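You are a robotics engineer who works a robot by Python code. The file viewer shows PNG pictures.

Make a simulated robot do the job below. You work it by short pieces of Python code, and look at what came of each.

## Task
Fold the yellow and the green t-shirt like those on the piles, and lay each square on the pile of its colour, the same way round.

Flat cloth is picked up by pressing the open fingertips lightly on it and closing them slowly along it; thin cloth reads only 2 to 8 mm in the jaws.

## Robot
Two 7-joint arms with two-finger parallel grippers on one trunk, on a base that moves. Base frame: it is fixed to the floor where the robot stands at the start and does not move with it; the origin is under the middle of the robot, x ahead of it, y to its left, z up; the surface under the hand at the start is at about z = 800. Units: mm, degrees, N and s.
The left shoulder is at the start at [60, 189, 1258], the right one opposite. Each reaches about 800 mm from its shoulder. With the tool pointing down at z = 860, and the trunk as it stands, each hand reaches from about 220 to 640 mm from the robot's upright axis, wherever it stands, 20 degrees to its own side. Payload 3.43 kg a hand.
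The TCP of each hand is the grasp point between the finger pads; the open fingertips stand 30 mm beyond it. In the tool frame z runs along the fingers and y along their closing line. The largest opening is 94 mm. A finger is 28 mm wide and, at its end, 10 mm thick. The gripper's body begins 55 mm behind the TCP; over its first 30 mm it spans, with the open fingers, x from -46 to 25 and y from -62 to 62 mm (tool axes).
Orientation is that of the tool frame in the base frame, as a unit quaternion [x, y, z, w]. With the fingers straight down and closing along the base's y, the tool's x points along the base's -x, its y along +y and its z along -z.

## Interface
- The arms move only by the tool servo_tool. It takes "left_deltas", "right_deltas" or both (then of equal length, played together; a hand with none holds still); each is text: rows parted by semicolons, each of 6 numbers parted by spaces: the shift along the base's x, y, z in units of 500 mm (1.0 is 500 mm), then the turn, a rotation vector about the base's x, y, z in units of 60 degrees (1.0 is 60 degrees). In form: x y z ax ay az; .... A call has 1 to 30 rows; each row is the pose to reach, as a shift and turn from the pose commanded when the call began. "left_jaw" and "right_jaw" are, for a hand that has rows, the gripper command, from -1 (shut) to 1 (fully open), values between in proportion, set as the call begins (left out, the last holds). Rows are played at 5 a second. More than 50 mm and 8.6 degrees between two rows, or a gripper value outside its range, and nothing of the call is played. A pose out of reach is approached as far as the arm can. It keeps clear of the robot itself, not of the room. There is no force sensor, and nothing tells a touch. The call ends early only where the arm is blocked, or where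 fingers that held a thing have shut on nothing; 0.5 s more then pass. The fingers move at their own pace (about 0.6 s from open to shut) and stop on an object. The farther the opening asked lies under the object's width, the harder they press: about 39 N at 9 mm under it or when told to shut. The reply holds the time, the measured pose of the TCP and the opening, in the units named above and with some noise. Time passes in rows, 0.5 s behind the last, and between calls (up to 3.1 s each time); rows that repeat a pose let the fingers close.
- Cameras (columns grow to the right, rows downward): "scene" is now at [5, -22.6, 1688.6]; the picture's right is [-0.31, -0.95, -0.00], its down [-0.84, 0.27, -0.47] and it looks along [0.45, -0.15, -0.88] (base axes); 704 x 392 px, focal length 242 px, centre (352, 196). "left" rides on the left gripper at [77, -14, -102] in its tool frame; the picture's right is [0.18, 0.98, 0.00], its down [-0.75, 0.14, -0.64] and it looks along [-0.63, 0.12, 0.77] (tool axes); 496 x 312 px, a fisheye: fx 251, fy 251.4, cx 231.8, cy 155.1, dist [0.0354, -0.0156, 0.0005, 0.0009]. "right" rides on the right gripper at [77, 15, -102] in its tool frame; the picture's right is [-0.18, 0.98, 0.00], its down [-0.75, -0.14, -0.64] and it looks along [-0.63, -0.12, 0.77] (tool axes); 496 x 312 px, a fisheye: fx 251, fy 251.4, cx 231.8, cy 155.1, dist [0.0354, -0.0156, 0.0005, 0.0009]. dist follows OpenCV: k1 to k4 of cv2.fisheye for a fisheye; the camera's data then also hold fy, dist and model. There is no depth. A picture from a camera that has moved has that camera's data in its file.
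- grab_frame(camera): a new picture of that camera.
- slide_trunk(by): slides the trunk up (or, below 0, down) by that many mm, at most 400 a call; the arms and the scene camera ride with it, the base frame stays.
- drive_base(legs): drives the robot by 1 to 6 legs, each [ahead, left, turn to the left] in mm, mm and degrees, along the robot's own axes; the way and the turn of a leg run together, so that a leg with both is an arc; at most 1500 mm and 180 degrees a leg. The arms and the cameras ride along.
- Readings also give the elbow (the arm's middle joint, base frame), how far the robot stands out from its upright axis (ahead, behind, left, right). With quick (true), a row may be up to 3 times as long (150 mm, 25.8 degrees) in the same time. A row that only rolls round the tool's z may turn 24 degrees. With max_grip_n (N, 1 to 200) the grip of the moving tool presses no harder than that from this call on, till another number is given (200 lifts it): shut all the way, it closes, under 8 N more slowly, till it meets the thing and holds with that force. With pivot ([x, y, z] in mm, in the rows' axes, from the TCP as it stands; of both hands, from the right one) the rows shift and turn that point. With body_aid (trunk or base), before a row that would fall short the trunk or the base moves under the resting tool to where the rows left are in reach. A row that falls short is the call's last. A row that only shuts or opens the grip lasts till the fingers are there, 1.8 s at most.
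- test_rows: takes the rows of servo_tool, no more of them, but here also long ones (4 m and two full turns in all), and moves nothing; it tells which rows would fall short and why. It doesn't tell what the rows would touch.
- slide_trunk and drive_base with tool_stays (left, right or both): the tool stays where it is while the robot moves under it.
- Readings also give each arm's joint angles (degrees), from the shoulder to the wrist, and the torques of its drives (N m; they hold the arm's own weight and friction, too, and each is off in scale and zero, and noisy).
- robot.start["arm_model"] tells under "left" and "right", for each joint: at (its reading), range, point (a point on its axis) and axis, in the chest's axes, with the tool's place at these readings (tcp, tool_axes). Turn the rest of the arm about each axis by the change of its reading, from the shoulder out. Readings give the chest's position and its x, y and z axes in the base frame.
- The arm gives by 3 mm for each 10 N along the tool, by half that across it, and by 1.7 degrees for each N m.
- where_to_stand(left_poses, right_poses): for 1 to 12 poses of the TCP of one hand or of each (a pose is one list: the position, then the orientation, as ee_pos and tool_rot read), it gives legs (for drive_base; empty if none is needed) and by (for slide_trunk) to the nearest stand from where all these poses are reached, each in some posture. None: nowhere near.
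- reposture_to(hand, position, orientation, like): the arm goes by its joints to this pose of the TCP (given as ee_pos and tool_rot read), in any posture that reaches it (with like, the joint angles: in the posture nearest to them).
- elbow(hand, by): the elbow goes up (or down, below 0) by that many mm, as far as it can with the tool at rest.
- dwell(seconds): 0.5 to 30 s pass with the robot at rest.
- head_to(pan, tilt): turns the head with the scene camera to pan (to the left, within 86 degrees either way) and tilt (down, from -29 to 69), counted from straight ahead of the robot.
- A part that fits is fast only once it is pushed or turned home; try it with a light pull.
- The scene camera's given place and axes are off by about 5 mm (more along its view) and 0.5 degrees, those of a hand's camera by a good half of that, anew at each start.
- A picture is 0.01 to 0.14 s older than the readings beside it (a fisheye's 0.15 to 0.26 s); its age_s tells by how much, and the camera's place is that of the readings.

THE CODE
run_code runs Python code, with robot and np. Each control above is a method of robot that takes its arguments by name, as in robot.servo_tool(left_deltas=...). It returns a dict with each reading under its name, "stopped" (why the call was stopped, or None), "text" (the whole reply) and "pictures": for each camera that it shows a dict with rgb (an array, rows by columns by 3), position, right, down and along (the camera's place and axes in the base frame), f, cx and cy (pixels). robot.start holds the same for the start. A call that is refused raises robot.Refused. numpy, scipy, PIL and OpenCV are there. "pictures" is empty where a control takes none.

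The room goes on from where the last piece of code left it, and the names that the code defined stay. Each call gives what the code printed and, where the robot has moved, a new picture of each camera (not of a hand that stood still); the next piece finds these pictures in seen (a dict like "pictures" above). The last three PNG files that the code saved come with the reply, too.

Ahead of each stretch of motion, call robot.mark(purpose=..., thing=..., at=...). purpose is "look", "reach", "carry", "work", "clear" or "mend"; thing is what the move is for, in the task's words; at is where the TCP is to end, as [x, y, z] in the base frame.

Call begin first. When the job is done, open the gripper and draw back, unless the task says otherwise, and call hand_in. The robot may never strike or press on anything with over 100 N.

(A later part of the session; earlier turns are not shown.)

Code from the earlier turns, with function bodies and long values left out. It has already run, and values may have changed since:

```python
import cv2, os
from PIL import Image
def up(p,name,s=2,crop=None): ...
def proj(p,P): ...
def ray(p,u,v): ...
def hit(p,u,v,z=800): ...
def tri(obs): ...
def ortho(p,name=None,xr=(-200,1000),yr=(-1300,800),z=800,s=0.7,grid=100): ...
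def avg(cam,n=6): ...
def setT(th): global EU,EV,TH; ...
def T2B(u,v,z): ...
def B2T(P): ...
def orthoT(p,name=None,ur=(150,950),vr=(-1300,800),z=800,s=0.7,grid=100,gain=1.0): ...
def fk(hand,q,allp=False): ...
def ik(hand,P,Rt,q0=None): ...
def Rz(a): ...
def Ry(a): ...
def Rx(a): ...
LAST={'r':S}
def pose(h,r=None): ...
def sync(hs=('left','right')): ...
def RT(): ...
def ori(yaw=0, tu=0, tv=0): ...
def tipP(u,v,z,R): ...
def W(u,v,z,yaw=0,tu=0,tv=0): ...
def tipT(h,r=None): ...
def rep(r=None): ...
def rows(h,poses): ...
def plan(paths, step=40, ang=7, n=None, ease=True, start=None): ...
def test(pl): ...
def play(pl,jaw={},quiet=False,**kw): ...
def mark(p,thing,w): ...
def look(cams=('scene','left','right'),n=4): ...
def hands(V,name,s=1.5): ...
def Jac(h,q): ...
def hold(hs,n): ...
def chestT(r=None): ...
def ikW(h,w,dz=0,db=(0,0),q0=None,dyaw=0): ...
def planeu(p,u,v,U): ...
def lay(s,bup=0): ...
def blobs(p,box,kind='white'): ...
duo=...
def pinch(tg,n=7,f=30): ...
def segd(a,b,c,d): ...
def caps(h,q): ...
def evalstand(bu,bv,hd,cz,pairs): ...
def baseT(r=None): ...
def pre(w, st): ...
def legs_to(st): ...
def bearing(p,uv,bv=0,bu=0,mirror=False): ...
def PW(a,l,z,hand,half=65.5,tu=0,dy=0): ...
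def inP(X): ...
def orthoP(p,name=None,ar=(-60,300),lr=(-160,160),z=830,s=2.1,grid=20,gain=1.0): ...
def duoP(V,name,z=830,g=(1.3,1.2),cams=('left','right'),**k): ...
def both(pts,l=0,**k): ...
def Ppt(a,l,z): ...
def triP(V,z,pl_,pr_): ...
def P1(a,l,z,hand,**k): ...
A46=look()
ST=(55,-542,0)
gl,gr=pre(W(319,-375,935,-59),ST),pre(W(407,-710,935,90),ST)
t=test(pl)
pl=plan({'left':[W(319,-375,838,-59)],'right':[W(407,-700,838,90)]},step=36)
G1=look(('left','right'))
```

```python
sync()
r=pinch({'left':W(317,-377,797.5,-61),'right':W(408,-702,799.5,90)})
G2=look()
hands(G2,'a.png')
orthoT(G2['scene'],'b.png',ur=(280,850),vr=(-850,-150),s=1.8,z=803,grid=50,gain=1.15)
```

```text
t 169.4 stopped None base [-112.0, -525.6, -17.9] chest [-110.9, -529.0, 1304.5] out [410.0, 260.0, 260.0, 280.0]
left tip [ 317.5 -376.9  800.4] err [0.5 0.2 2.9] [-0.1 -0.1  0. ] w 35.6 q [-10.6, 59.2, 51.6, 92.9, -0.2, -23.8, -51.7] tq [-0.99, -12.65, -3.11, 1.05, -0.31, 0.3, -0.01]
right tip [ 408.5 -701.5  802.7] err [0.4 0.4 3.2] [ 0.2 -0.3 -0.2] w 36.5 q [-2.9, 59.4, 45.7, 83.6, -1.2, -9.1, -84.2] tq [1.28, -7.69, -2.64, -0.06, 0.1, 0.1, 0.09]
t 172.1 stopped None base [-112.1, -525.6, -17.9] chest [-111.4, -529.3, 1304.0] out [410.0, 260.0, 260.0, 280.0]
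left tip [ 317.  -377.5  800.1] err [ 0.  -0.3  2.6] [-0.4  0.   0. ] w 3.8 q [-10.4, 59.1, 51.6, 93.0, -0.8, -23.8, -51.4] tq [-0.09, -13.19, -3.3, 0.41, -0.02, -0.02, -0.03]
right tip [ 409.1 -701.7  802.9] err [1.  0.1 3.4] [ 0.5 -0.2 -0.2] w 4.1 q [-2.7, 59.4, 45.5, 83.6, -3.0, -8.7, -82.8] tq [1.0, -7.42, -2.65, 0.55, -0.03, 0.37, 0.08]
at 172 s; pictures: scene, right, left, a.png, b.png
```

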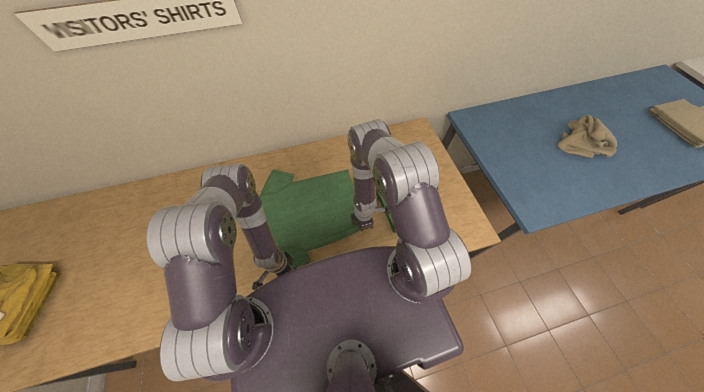

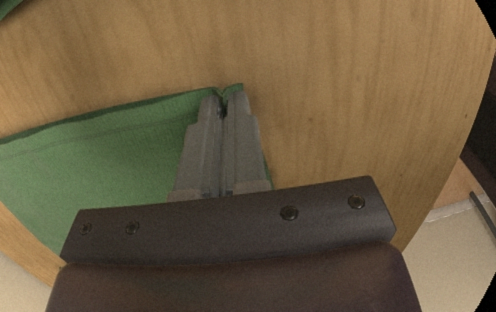

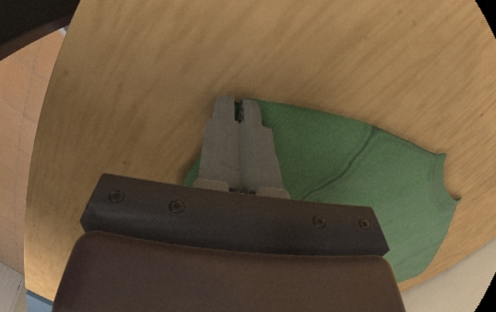

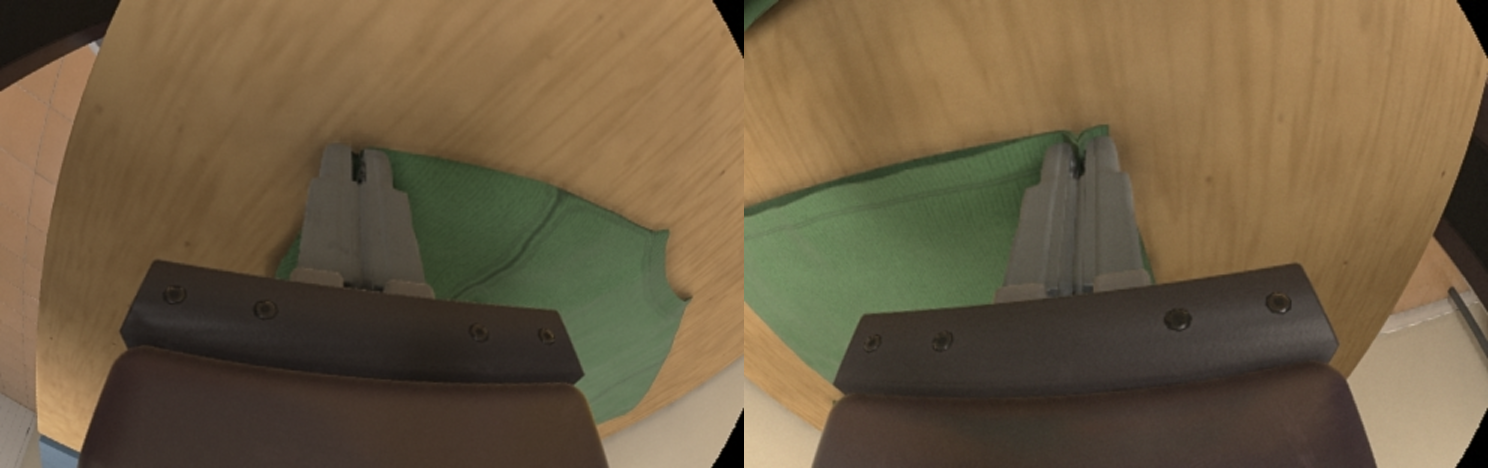

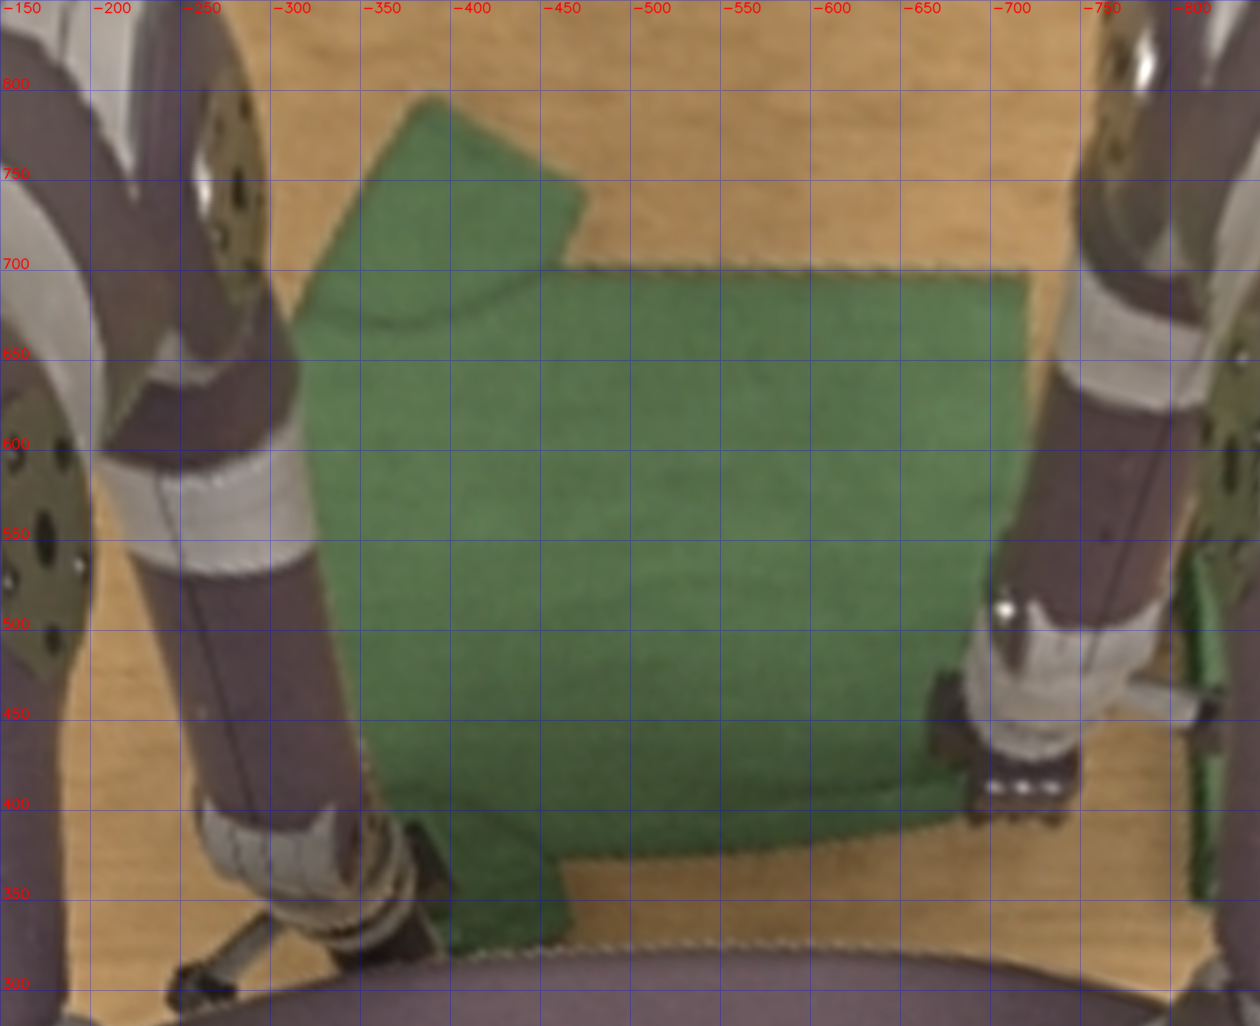

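```python
mark('work','green t-shirt',W(557,-381,826,-108))
pl=plan({'left':[W(359,-378,891,-66,0,16),W(447,-381,936,-78,0,26),W(528,-382,891,-96,0,16),W(557,-381,827,-110,0,0)],
         'right':[W(420,-702,825,90),W(443,-703,839,90),W(457,-703,831,90),W(464,-703,817,90)]},step=26)
t=test(pl)
if 'every row' in t['text']:
    r=play(pl)
    G3=look()
    hands(G3,'a.png')
    orthoT(G3['scene'],'b.png',ur=(280,850),vr=(-850,-150),s=1.8,z=806,grid=50,gain=1.15)
    duo(G3,'c.png',(530,-380),(530,-680),half=130,z=808,gl=1.4,gr=1.2)
```

```text
16 rows: left hand would fall short: row 9, 10, 11, 12, 13, 14, 15, 16 (row 9: joint 7 at its end (1 is at the shoulder); short by 15.0 mm and 2.0 degrees; another posture of the arm reaches the last pose; with body_aid the robot looks for a place from which the rows are in reach)
at 172 s; pictures: scene
```

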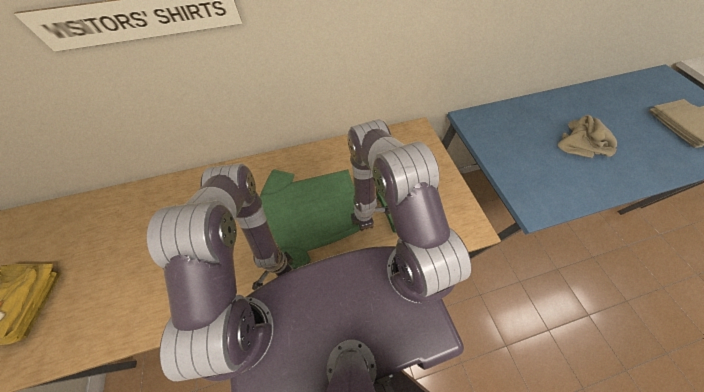

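```python
R_=[W(420,-702,825,90),W(443,-703,839,90),W(457,-703,831,90),W(464,-703,817,90)]
for k,L_ in enumerate([
   [W(359,-378,891,-64,-14,0),W(447,-382,936,-76,-22,16),W(528,-382,891,-96,-14,12),W(557,-381,827,-110,0,0)],
   [W(359,-378,891,-64,0,0),W(447,-382,936,-74,-8,0),W(528,-382,891,-96,-8,8),W(557,-381,827,-110,0,0)],
   [W(359,-378,891,-64,0,0),W(447,-382,936,-74,0,0),W(528,-382,891,-96,0,0),W(557,-381,827,-110,0,0)]]):
    pl=plan({'left':L_,'right':R_},step=26); t=test(pl)
    if 'every row' in t['text']: break
if 'every row' in t['text']:
    print('variant',k)
    r=play(pl)
    G3=look()
    hands(G3,'a.png')
    orthoT(G3['scene'],'b.png',ur=(280,850),vr=(-850,-150),s=1.8,z=806,grid=50,gain=1.15)
    duo(G3,'c.png',(530,-380),(530,-680),half=130,z=808,gl=1.4,gr=1.2)
```

```text
17 rows: left hand would fall short: row 5, 6, 7, 8, 9, 10, 11, 12, 13, 14, 15, 16, 17 (row 5: the arm can't take that pose from this posture; short by 11.0 mm and 2.0 degrees; another posture of the arm reaches the last pose; with body_aid the robot looks for a place from which the rows are in reach)
16 rows: every row is in reach
variant 1
t 177.1 stopped None base [-112.1, -525.6, -17.9] chest [-109.4, -529.9, 1304.3] out [550.0, 260.0, 260.0, 280.0]
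left tip [ 557.1 -381.6  827.2] err [ 0.2 -0.8  0.2] [0.4 0.2 0.1] w 3.8 q [-6.4, 66.0, 39.0, 50.3, -1.0, 24.9, -104.1] tq [-0.49, -22.09, -9.41, -3.07, -0.22, -0.01, -0.06]
right tip [ 463.6 -701.8  816.7] err [-0.3  0.9 -0.3] [ 0.5  0.1 -0.2] w 4.1 q [-1.9, 66.9, 26.0, 88.8, -17.0, -1.9, -69.5] tq [0.27, -12.15, -5.08, -0.53, 0.03, -0.02, 0.0]
at 177 s; pictures: scene, right, left, a.png, b.png, c.png
```

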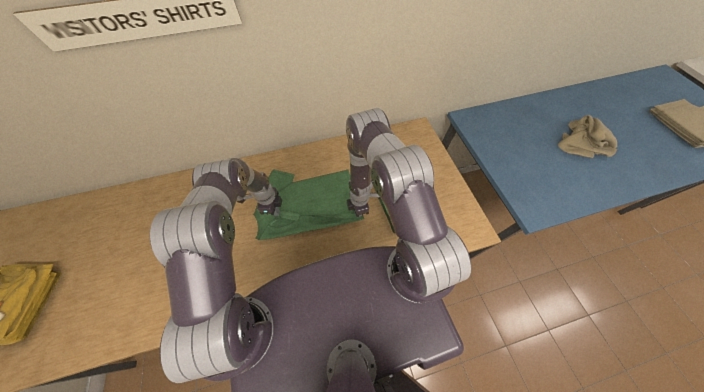

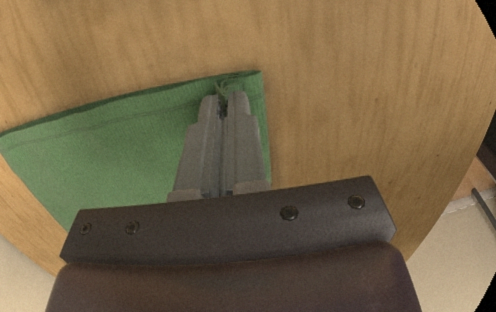

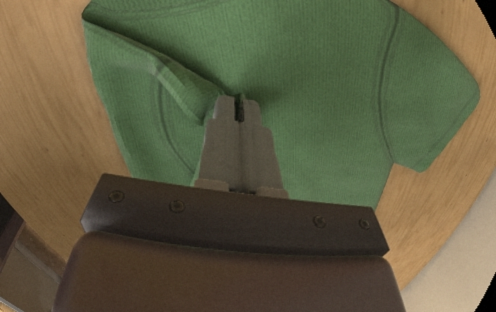

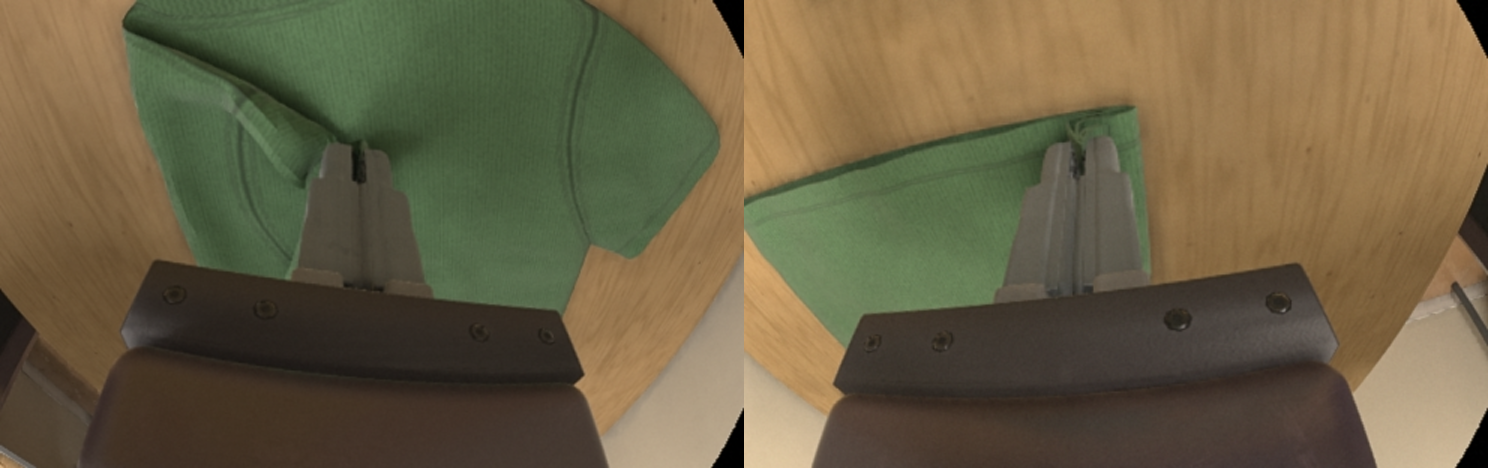

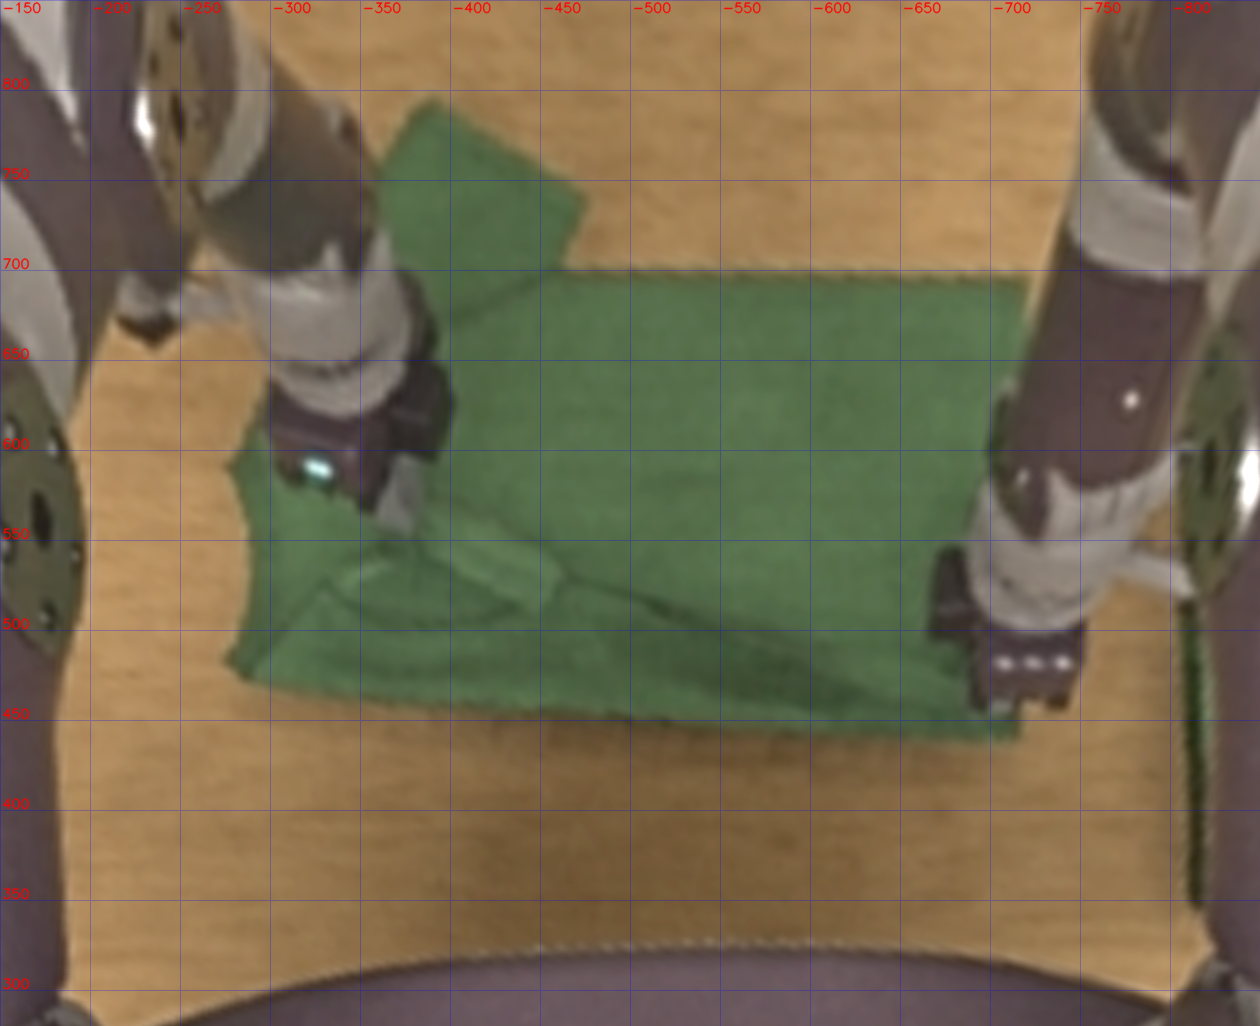

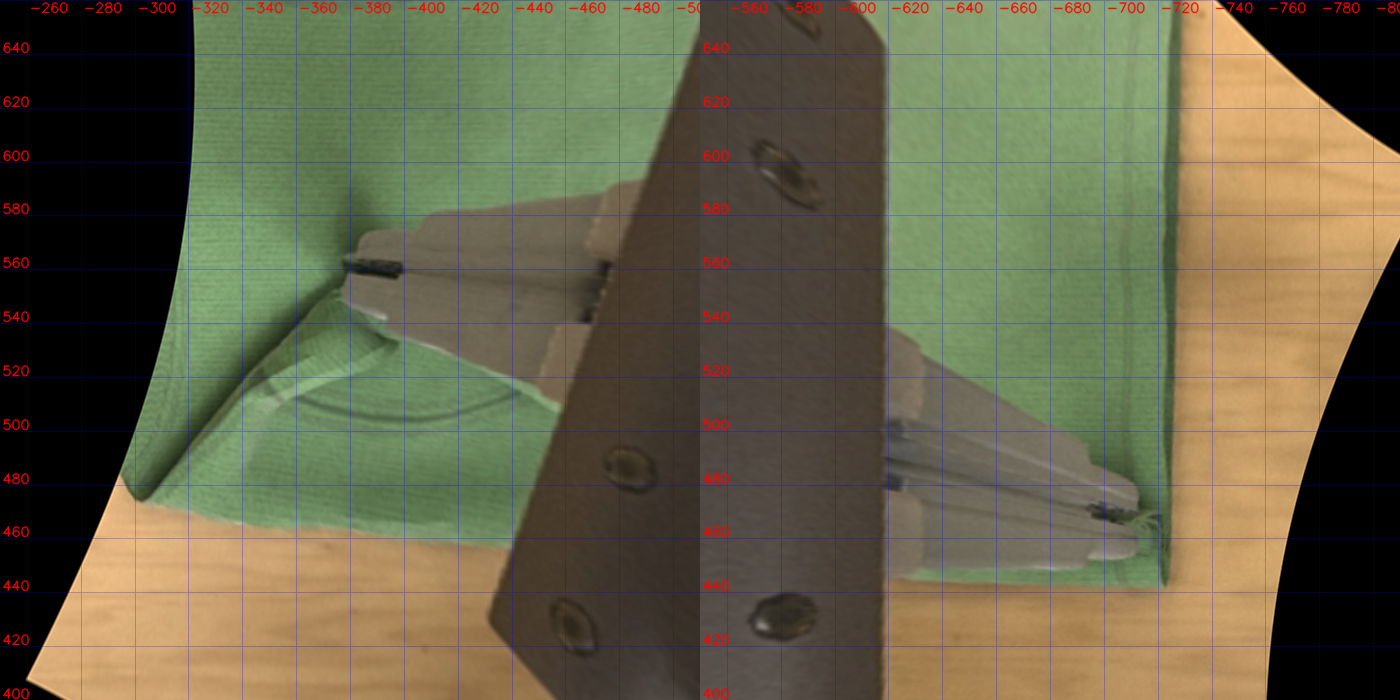

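```python
mark('mend','green t-shirt',W(566,-378,825,-110))
pl=plan({'left':[W(510,-379,885,-92),W(440,-378,905,-76),W(398,-378,893,-70)],'right':[W(458,-703,826,90),W(448,-703,832,90),W(436,-703,832,90)]},step=28)
t=test(pl)
if 'every row' in t['text']:
    r=play(pl,quiet=True)
    Gx=look(('left',))
    pl=plan({'left':[W(452,-378,908,-78),W(524,-378,878,-96),W(566,-378,825,-110)],'right':[W(448,-703,834,90),W(460,-703,828,90),W(468,-703,816,90)]},step=26)
    t=test(pl)
    if 'every row' in t['text']:
        r=play(pl)
        G4=look()
        Image.fromarray(np.clip(1.3*np.hstack([cv2.resize(V['left']['rgb'],None,fx=1.5,fy=1.5,interpolation=cv2.INTER_CUBIC) for V in (Gx,G4)]),0,255).astype(np.uint8)).save('a.png')
        orthoT(G4['scene'],'b.png',ur=(280,850),vr=(-850,-150),s=1.8,z=806,grid=50,gain=1.15)
        duo(G4,'c.png',(530,-380),(530,-680),half=130,z=808,gl=1.4,gr=1.2)
```

```text
9 rows: every row is in reach
10 rows: every row is in reach
t 181.9 stopped None base [-112.1, -525.6, -17.9] chest [-109.2, -529.8, 1301.1] out [560.0, 260.0, 260.0, 280.0]
left tip [ 565.5 -378.5  824.9] err [-0.3 -0.5 -0.1] [0.1 0.2 0.2] w 3.5 q [-5.7, 66.9, 38.5, 48.0, -0.1, 26.5, -105.6] tq [-0.57, -21.9, -9.9, -3.43, -0.3, 0.12, -0.07]
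right tip [ 467.3 -702.3  815.9] err [-0.6  0.4 -0.1] [ 0.5  0.1 -0.2] w 4.1 q [-1.8, 68.4, 22.2, 91.1, -17.7, -1.8, -69.0] tq [0.47, -12.43, -5.13, -0.77, 0.08, 0.13, 0.04]
at 182 s; pictures: scene, right, left, a.png, b.png, c.png
```

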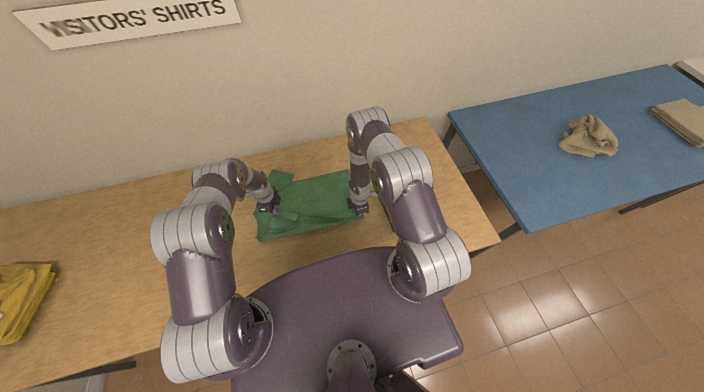

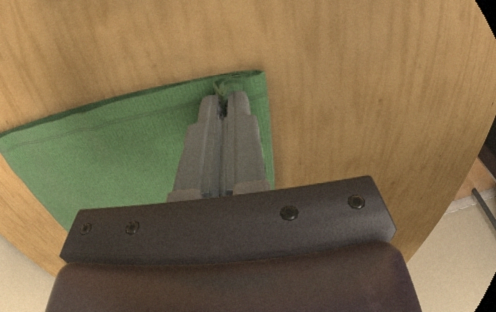

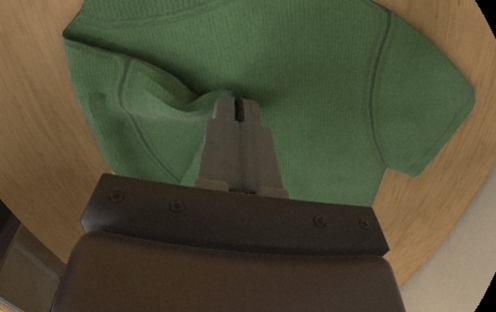

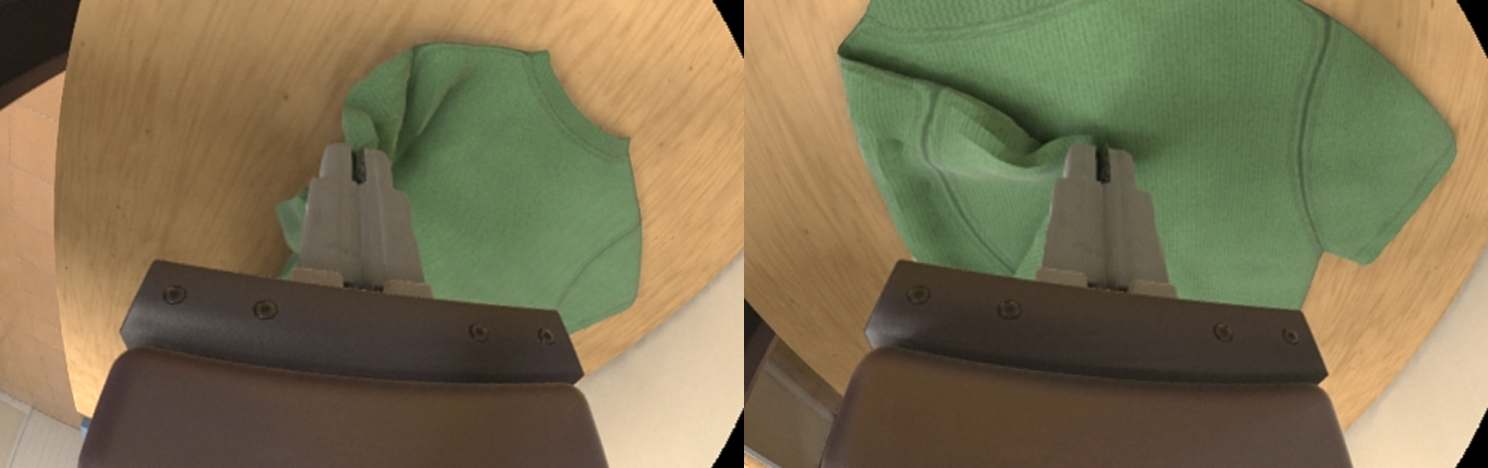

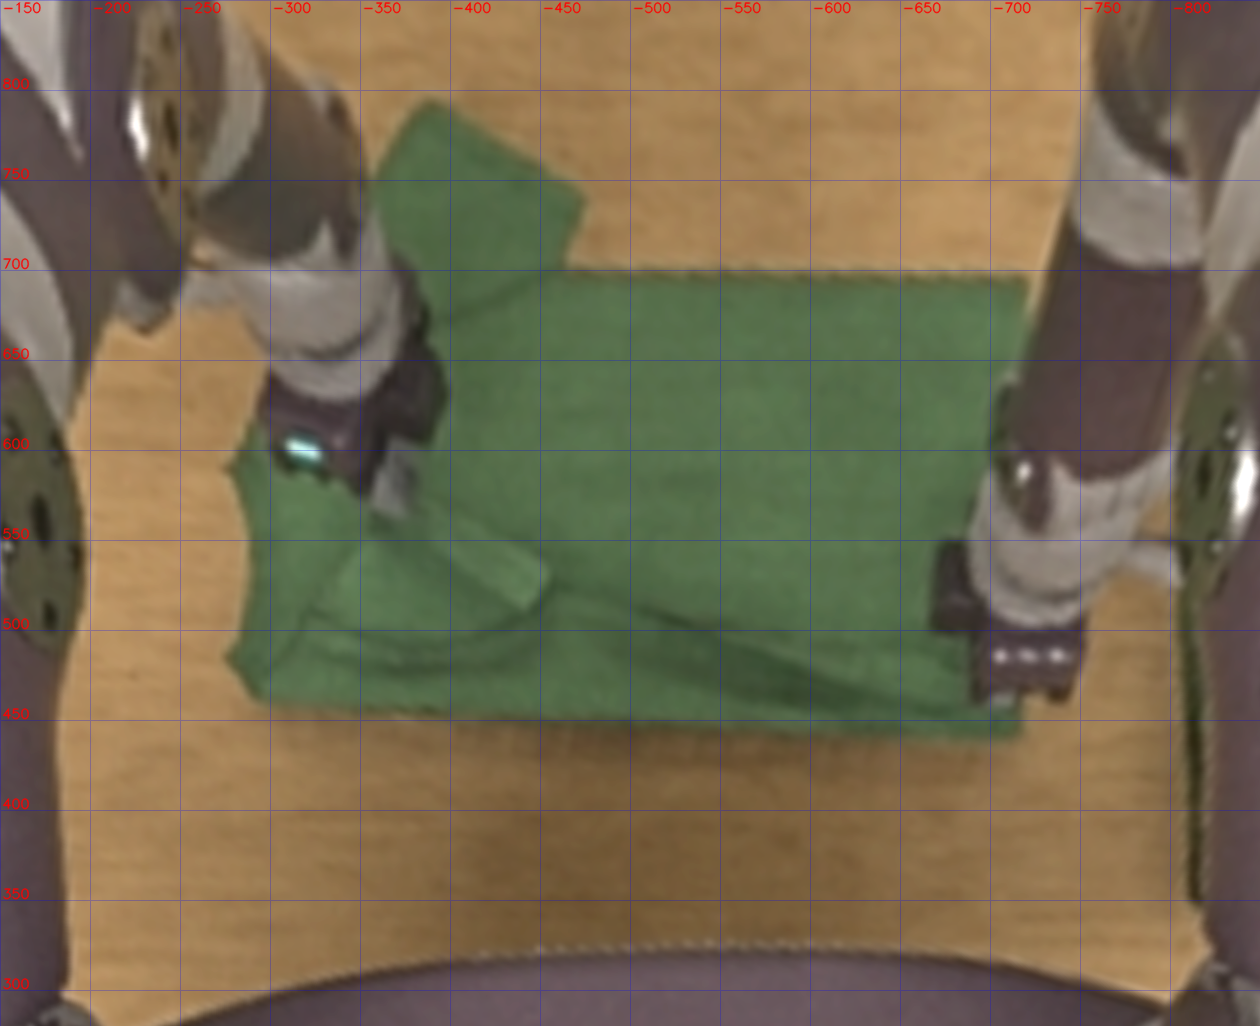

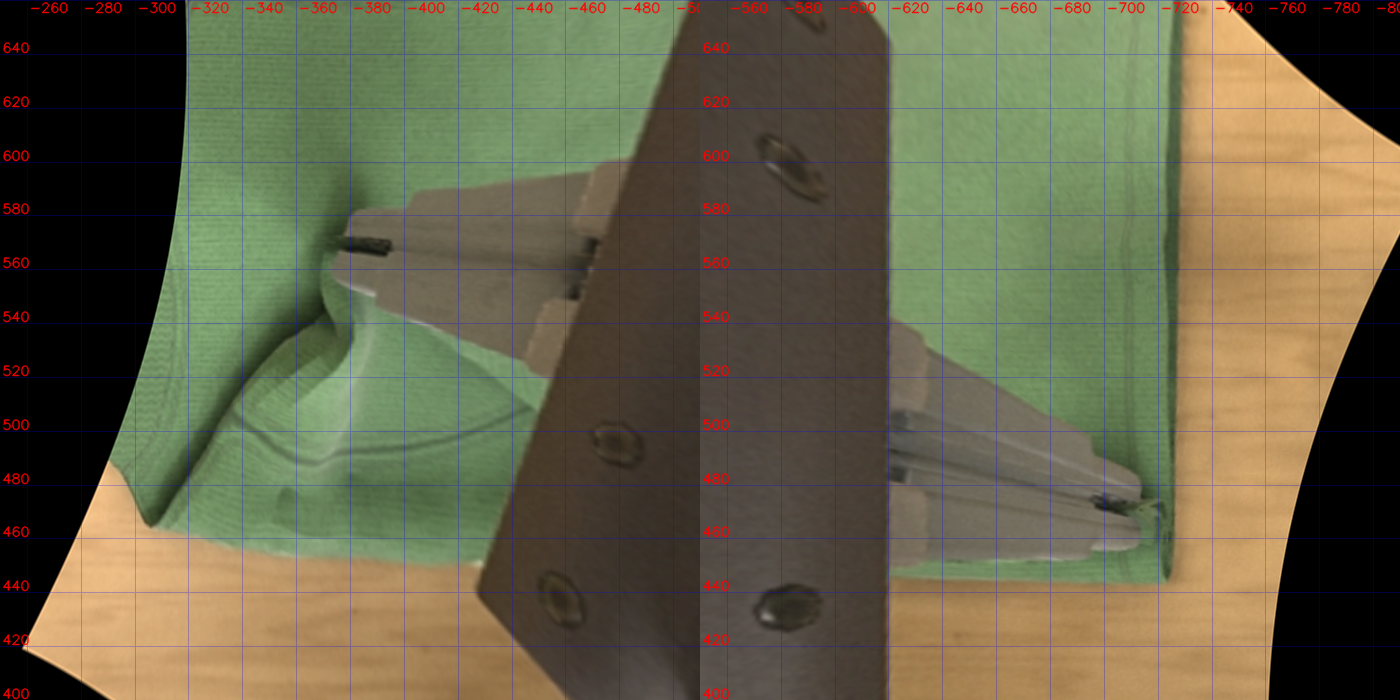

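```python
import inspect
print(rep())
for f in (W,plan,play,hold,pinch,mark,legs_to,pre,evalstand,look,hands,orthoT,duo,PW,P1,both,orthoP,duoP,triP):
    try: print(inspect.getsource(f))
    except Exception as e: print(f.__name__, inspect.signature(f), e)
V=look(['scene','left','right'])
hands(V,'h.png')
orthoT(V['scene'],'o.png',(250,900),(-1100,-150),1.2,802,50,1.0)
```

```text
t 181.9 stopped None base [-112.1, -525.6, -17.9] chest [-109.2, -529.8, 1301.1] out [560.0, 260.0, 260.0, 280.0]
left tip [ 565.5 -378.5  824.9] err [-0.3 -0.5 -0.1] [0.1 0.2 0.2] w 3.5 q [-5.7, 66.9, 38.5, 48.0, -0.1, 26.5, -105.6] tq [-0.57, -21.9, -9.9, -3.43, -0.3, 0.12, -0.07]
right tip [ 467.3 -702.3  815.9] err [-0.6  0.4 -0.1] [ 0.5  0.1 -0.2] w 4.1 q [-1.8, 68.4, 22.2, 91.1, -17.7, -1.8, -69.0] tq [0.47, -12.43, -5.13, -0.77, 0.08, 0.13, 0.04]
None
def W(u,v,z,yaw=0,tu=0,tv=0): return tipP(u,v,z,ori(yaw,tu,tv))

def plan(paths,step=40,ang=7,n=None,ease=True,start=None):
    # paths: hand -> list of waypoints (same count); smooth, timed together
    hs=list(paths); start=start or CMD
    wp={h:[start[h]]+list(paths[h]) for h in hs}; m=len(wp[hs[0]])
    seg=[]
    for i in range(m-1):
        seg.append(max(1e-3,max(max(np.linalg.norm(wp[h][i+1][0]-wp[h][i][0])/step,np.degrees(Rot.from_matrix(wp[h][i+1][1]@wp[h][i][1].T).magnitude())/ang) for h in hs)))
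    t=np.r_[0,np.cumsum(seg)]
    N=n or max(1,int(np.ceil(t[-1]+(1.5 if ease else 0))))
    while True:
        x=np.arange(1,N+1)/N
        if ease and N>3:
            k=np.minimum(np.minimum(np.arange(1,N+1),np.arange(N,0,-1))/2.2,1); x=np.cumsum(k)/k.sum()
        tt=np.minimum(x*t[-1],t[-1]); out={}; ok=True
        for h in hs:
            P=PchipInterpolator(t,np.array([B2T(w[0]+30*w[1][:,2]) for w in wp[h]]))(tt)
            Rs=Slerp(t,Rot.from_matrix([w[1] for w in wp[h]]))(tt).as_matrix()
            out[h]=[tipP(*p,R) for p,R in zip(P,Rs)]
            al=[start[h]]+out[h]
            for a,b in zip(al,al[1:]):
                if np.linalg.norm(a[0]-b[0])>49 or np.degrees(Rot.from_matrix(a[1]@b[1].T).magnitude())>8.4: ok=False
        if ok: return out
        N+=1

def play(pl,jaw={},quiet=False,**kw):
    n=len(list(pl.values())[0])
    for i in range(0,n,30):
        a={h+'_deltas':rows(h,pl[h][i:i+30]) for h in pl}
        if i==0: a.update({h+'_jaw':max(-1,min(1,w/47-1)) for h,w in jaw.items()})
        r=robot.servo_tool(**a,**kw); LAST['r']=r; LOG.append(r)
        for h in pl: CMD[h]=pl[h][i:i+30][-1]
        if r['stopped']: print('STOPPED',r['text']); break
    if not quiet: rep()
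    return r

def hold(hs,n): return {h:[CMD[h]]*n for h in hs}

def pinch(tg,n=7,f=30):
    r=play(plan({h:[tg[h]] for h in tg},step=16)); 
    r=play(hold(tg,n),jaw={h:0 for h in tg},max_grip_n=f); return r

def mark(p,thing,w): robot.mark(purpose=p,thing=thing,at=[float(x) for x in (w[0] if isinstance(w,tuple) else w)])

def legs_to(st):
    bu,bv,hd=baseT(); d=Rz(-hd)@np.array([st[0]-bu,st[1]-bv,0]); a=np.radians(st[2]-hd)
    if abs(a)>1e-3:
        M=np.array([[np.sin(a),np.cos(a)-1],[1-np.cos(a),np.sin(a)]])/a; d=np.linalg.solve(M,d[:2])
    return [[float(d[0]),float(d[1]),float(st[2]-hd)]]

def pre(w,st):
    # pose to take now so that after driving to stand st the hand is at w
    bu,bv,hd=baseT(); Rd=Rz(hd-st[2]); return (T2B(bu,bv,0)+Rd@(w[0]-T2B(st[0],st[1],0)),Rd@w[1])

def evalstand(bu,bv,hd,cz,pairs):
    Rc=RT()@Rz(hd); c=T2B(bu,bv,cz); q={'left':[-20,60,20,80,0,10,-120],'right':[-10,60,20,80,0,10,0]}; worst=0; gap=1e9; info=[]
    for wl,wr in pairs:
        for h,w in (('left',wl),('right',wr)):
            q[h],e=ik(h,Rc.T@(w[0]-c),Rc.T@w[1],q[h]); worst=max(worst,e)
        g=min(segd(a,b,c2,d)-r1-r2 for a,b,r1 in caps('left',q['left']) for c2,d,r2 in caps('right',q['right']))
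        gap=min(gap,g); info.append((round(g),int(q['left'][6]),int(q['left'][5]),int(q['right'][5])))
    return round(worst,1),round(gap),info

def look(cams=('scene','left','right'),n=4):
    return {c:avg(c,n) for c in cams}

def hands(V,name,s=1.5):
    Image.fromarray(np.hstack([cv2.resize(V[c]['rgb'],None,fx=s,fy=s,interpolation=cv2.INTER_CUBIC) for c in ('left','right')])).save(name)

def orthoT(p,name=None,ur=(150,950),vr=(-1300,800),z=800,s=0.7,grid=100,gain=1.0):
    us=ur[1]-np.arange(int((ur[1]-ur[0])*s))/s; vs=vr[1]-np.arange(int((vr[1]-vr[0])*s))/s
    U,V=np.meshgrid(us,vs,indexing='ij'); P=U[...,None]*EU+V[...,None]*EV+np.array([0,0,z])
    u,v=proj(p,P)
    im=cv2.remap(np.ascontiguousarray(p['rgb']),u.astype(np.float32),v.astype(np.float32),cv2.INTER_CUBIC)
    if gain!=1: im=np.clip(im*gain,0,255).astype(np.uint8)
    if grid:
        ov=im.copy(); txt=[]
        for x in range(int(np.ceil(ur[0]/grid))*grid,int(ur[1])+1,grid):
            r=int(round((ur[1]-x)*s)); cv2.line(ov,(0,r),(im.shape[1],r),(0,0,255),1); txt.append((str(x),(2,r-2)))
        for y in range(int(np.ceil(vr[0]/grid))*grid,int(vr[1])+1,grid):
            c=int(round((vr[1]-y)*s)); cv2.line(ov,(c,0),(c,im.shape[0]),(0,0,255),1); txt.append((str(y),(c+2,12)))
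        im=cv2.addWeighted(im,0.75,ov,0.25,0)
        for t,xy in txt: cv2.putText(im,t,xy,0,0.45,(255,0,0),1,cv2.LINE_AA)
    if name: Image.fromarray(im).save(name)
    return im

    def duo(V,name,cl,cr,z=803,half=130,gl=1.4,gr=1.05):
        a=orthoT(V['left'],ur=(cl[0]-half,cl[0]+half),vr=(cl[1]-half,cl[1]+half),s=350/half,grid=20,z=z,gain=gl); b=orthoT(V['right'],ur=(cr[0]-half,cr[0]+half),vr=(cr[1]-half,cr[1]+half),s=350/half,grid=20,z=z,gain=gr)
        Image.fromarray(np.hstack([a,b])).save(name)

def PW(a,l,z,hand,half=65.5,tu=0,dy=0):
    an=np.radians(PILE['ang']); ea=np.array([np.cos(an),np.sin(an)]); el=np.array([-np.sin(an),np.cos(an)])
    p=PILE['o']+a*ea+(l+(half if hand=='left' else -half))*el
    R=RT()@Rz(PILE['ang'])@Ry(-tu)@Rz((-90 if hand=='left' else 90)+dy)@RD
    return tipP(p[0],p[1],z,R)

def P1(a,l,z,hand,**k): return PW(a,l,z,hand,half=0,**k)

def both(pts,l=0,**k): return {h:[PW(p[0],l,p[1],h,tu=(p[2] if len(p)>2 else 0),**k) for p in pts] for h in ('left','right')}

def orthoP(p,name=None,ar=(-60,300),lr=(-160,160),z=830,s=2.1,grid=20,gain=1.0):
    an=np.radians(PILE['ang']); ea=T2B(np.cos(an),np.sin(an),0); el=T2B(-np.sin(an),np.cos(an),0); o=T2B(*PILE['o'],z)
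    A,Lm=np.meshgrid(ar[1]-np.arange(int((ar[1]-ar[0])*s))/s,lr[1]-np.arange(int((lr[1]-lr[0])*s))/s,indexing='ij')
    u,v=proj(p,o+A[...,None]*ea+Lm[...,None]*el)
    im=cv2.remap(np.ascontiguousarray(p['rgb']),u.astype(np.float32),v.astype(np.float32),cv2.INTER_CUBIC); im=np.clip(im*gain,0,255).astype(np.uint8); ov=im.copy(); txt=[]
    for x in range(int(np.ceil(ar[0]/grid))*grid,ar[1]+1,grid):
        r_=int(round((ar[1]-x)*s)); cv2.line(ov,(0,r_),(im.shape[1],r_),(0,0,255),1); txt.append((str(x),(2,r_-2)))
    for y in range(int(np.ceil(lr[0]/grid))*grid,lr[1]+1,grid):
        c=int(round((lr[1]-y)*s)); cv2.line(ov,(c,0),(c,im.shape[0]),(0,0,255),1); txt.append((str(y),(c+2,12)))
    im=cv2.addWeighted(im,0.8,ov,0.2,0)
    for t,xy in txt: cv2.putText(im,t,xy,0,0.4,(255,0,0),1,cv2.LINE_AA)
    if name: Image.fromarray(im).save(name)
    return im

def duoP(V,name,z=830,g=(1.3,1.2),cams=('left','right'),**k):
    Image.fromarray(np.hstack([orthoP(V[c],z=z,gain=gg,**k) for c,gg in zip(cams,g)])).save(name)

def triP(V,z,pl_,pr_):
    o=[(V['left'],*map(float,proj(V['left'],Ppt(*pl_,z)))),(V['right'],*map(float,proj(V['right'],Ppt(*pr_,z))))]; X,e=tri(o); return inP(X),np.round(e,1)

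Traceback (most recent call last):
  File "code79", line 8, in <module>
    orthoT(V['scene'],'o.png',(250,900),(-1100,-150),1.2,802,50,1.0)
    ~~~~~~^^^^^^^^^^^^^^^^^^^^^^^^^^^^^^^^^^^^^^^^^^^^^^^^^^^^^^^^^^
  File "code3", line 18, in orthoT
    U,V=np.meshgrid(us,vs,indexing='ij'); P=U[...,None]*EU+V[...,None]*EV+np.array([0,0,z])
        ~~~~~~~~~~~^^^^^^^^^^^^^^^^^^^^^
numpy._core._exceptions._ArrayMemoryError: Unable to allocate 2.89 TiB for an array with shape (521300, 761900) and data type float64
at 182 s; pictures: h.png
```

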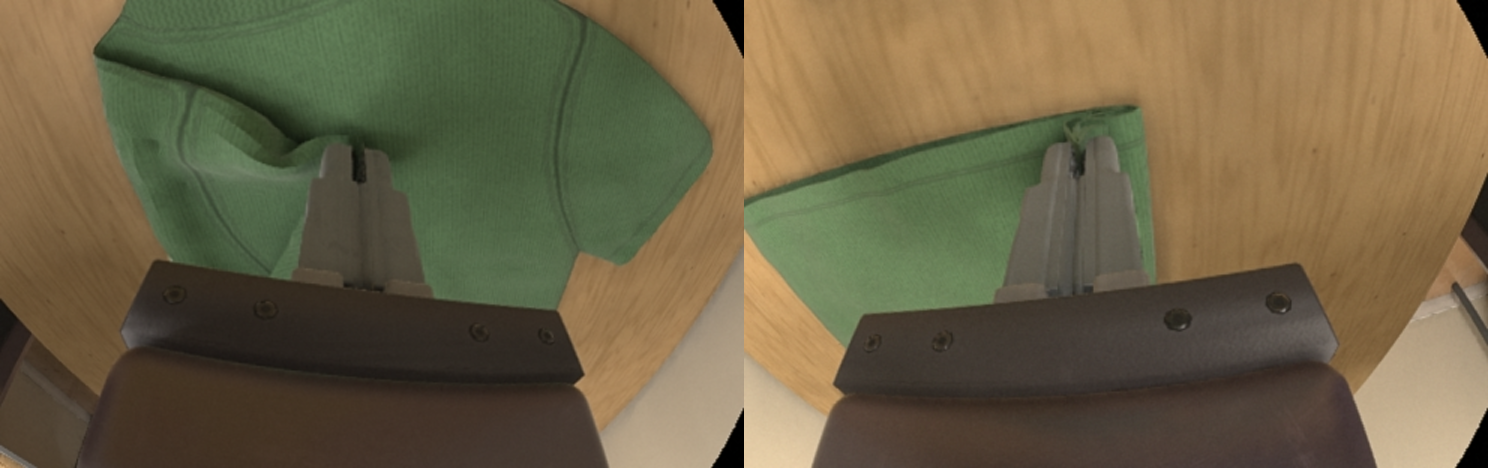

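```python
orthoT(V['scene'],'o.png',ur=(250,900),vr=(-1100,-150),z=802,s=1.3,grid=50)
duo(V,'d.png',(560,-380),(500,-700),z=805,half=170)
Image.fromarray(cv2.resize(V['scene']['rgb'],None,fx=2,fy=2,interpolation=cv2.INTER_CUBIC)).save('s.png')
```

```text
at 182 s; pictures: o.png, d.png, s.png
```

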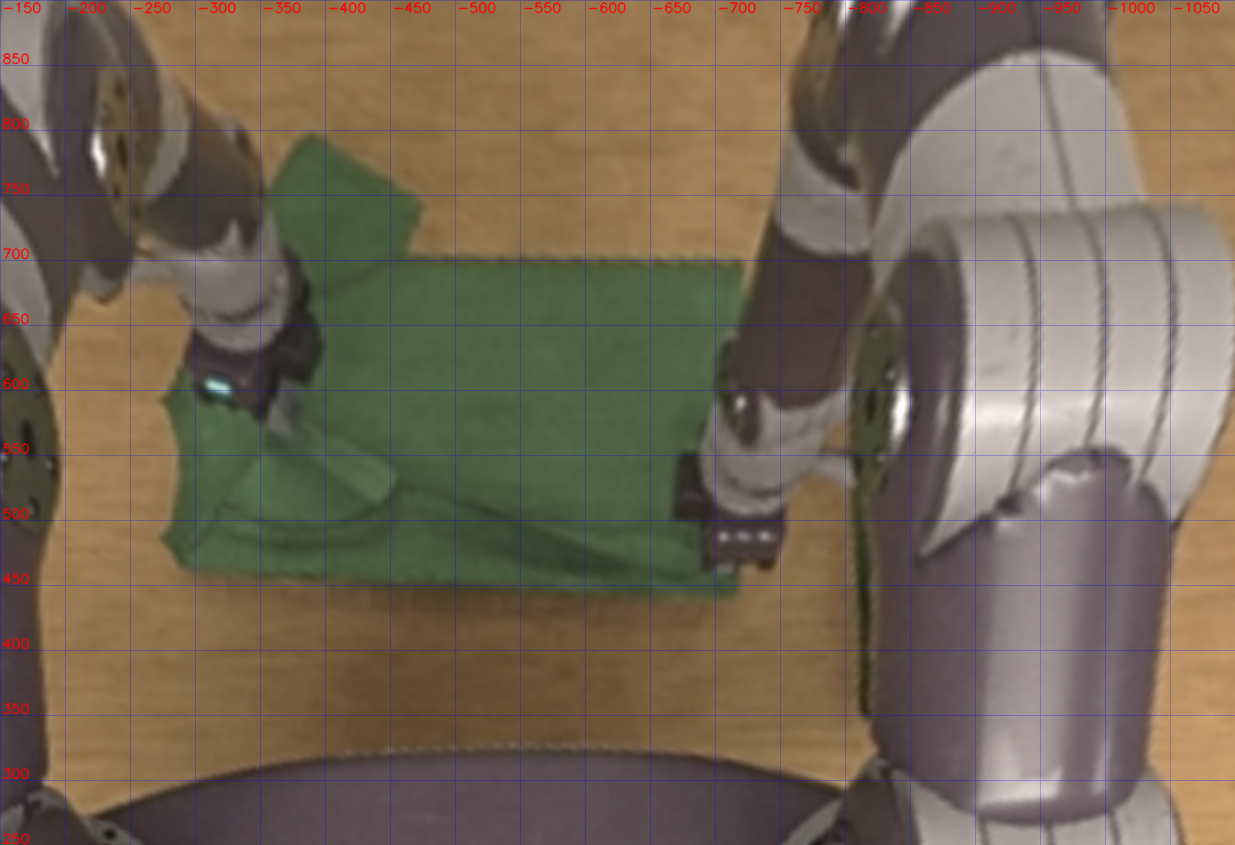

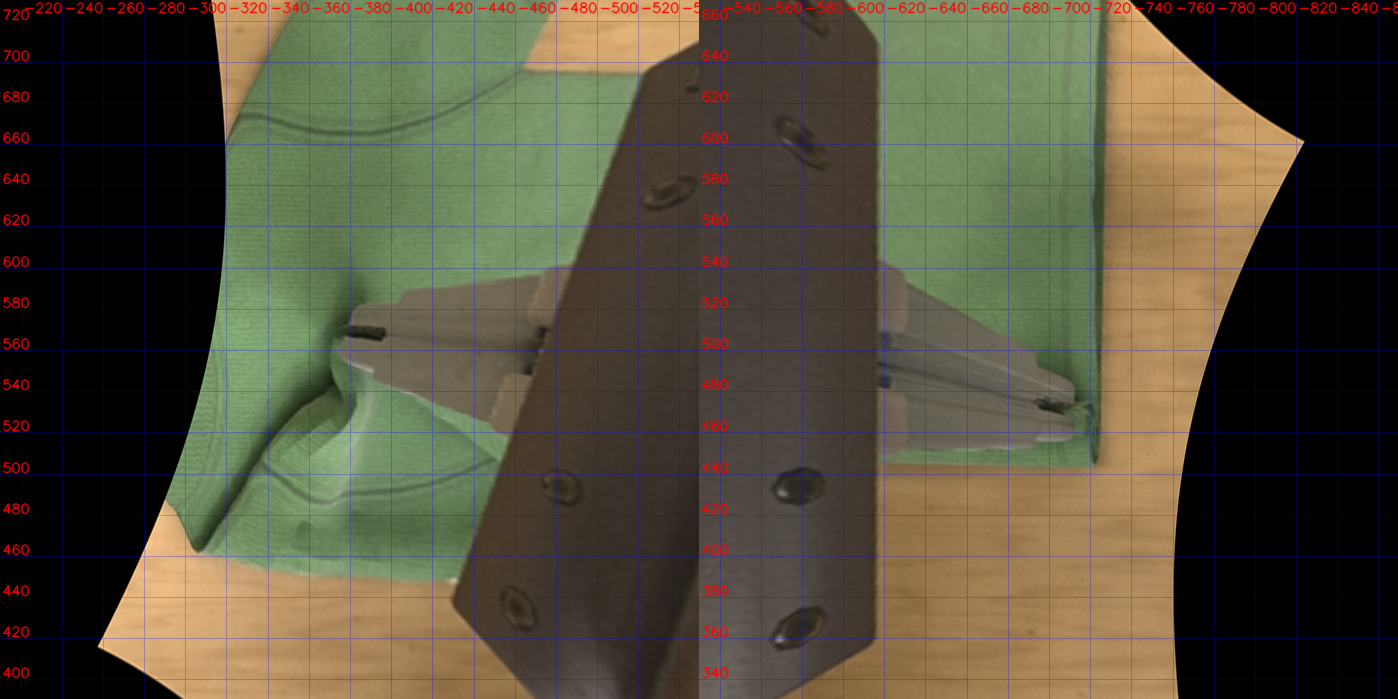

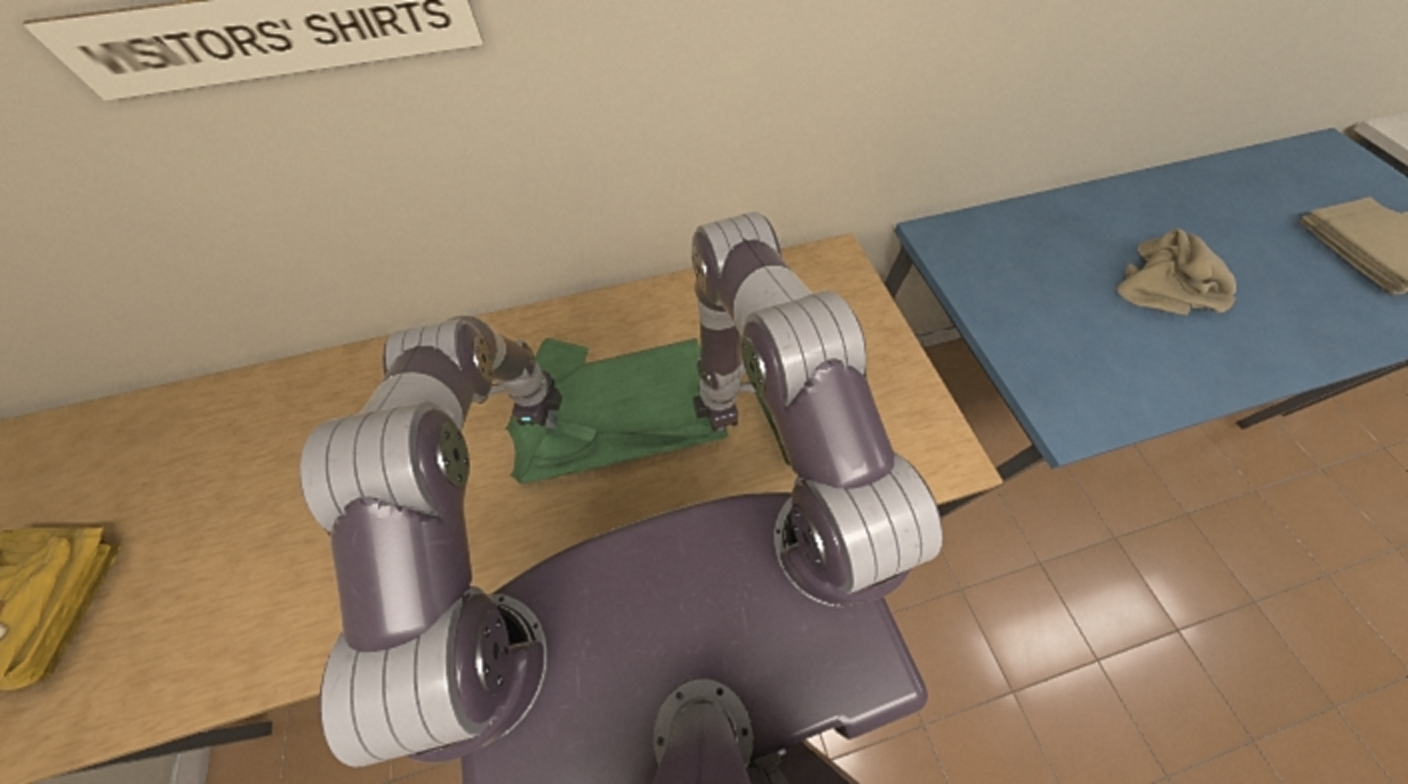

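```python
mark('clear','green t-shirt',W(606,-382,880,-112))
pl=plan({'left':[W(578,-380,826,-111),W(592,-383,827,-112),W(603,-385,830,-112),W(612,-385,880,-113)],
         'right':[W(484,-703,815,90),W(505,-703,814,90),W(526,-703,815,90),W(540,-703,872,90)]},step=11)
t=test(pl)
if 'every row' in t['text']:
    r=play(pl,jaw={'left':34,'right':34},max_grip_n=200)
    V=look(); hands(V,'h.png'); orthoT(V['scene'],'o.png',ur=(350,850),vr=(-850,-200),z=803,s=1.8,grid=50)
    duo(V,'d.png',(560,-400),(520,-690),z=806,half=150)
```

```text
13 rows: every row is in reach
t 185.8 stopped None base [-112.1, -525.6, -17.9] chest [-109.0, -530.1, 1308.2] out [600.0, 260.0, 260.0, 280.0]
left tip [ 611.7 -384.7  879.7] err [-0.2  0.3 -0.3] [-0.1  0.2 -0. ] w 33.5 q [-6.0, 67.2, 31.4, 44.6, 0.1, 36.9, -108.5] tq [-0.12, -23.88, -10.87, -3.71, -0.13, 0.18, -0.05]
right tip [ 539.1 -702.5  872. ] err [-0.9  0.5 -0. ] [ 0.   0.  -0.1] w 34.0 q [-1.5, 69.5, 7.9, 90.1, 0.2, 12.4, -87.1] tq [0.33, -12.99, -6.79, -2.15, 0.0, 0.12, 0.03]
at 186 s; pictures: scene, right, left, h.png, o.png, d.png
```

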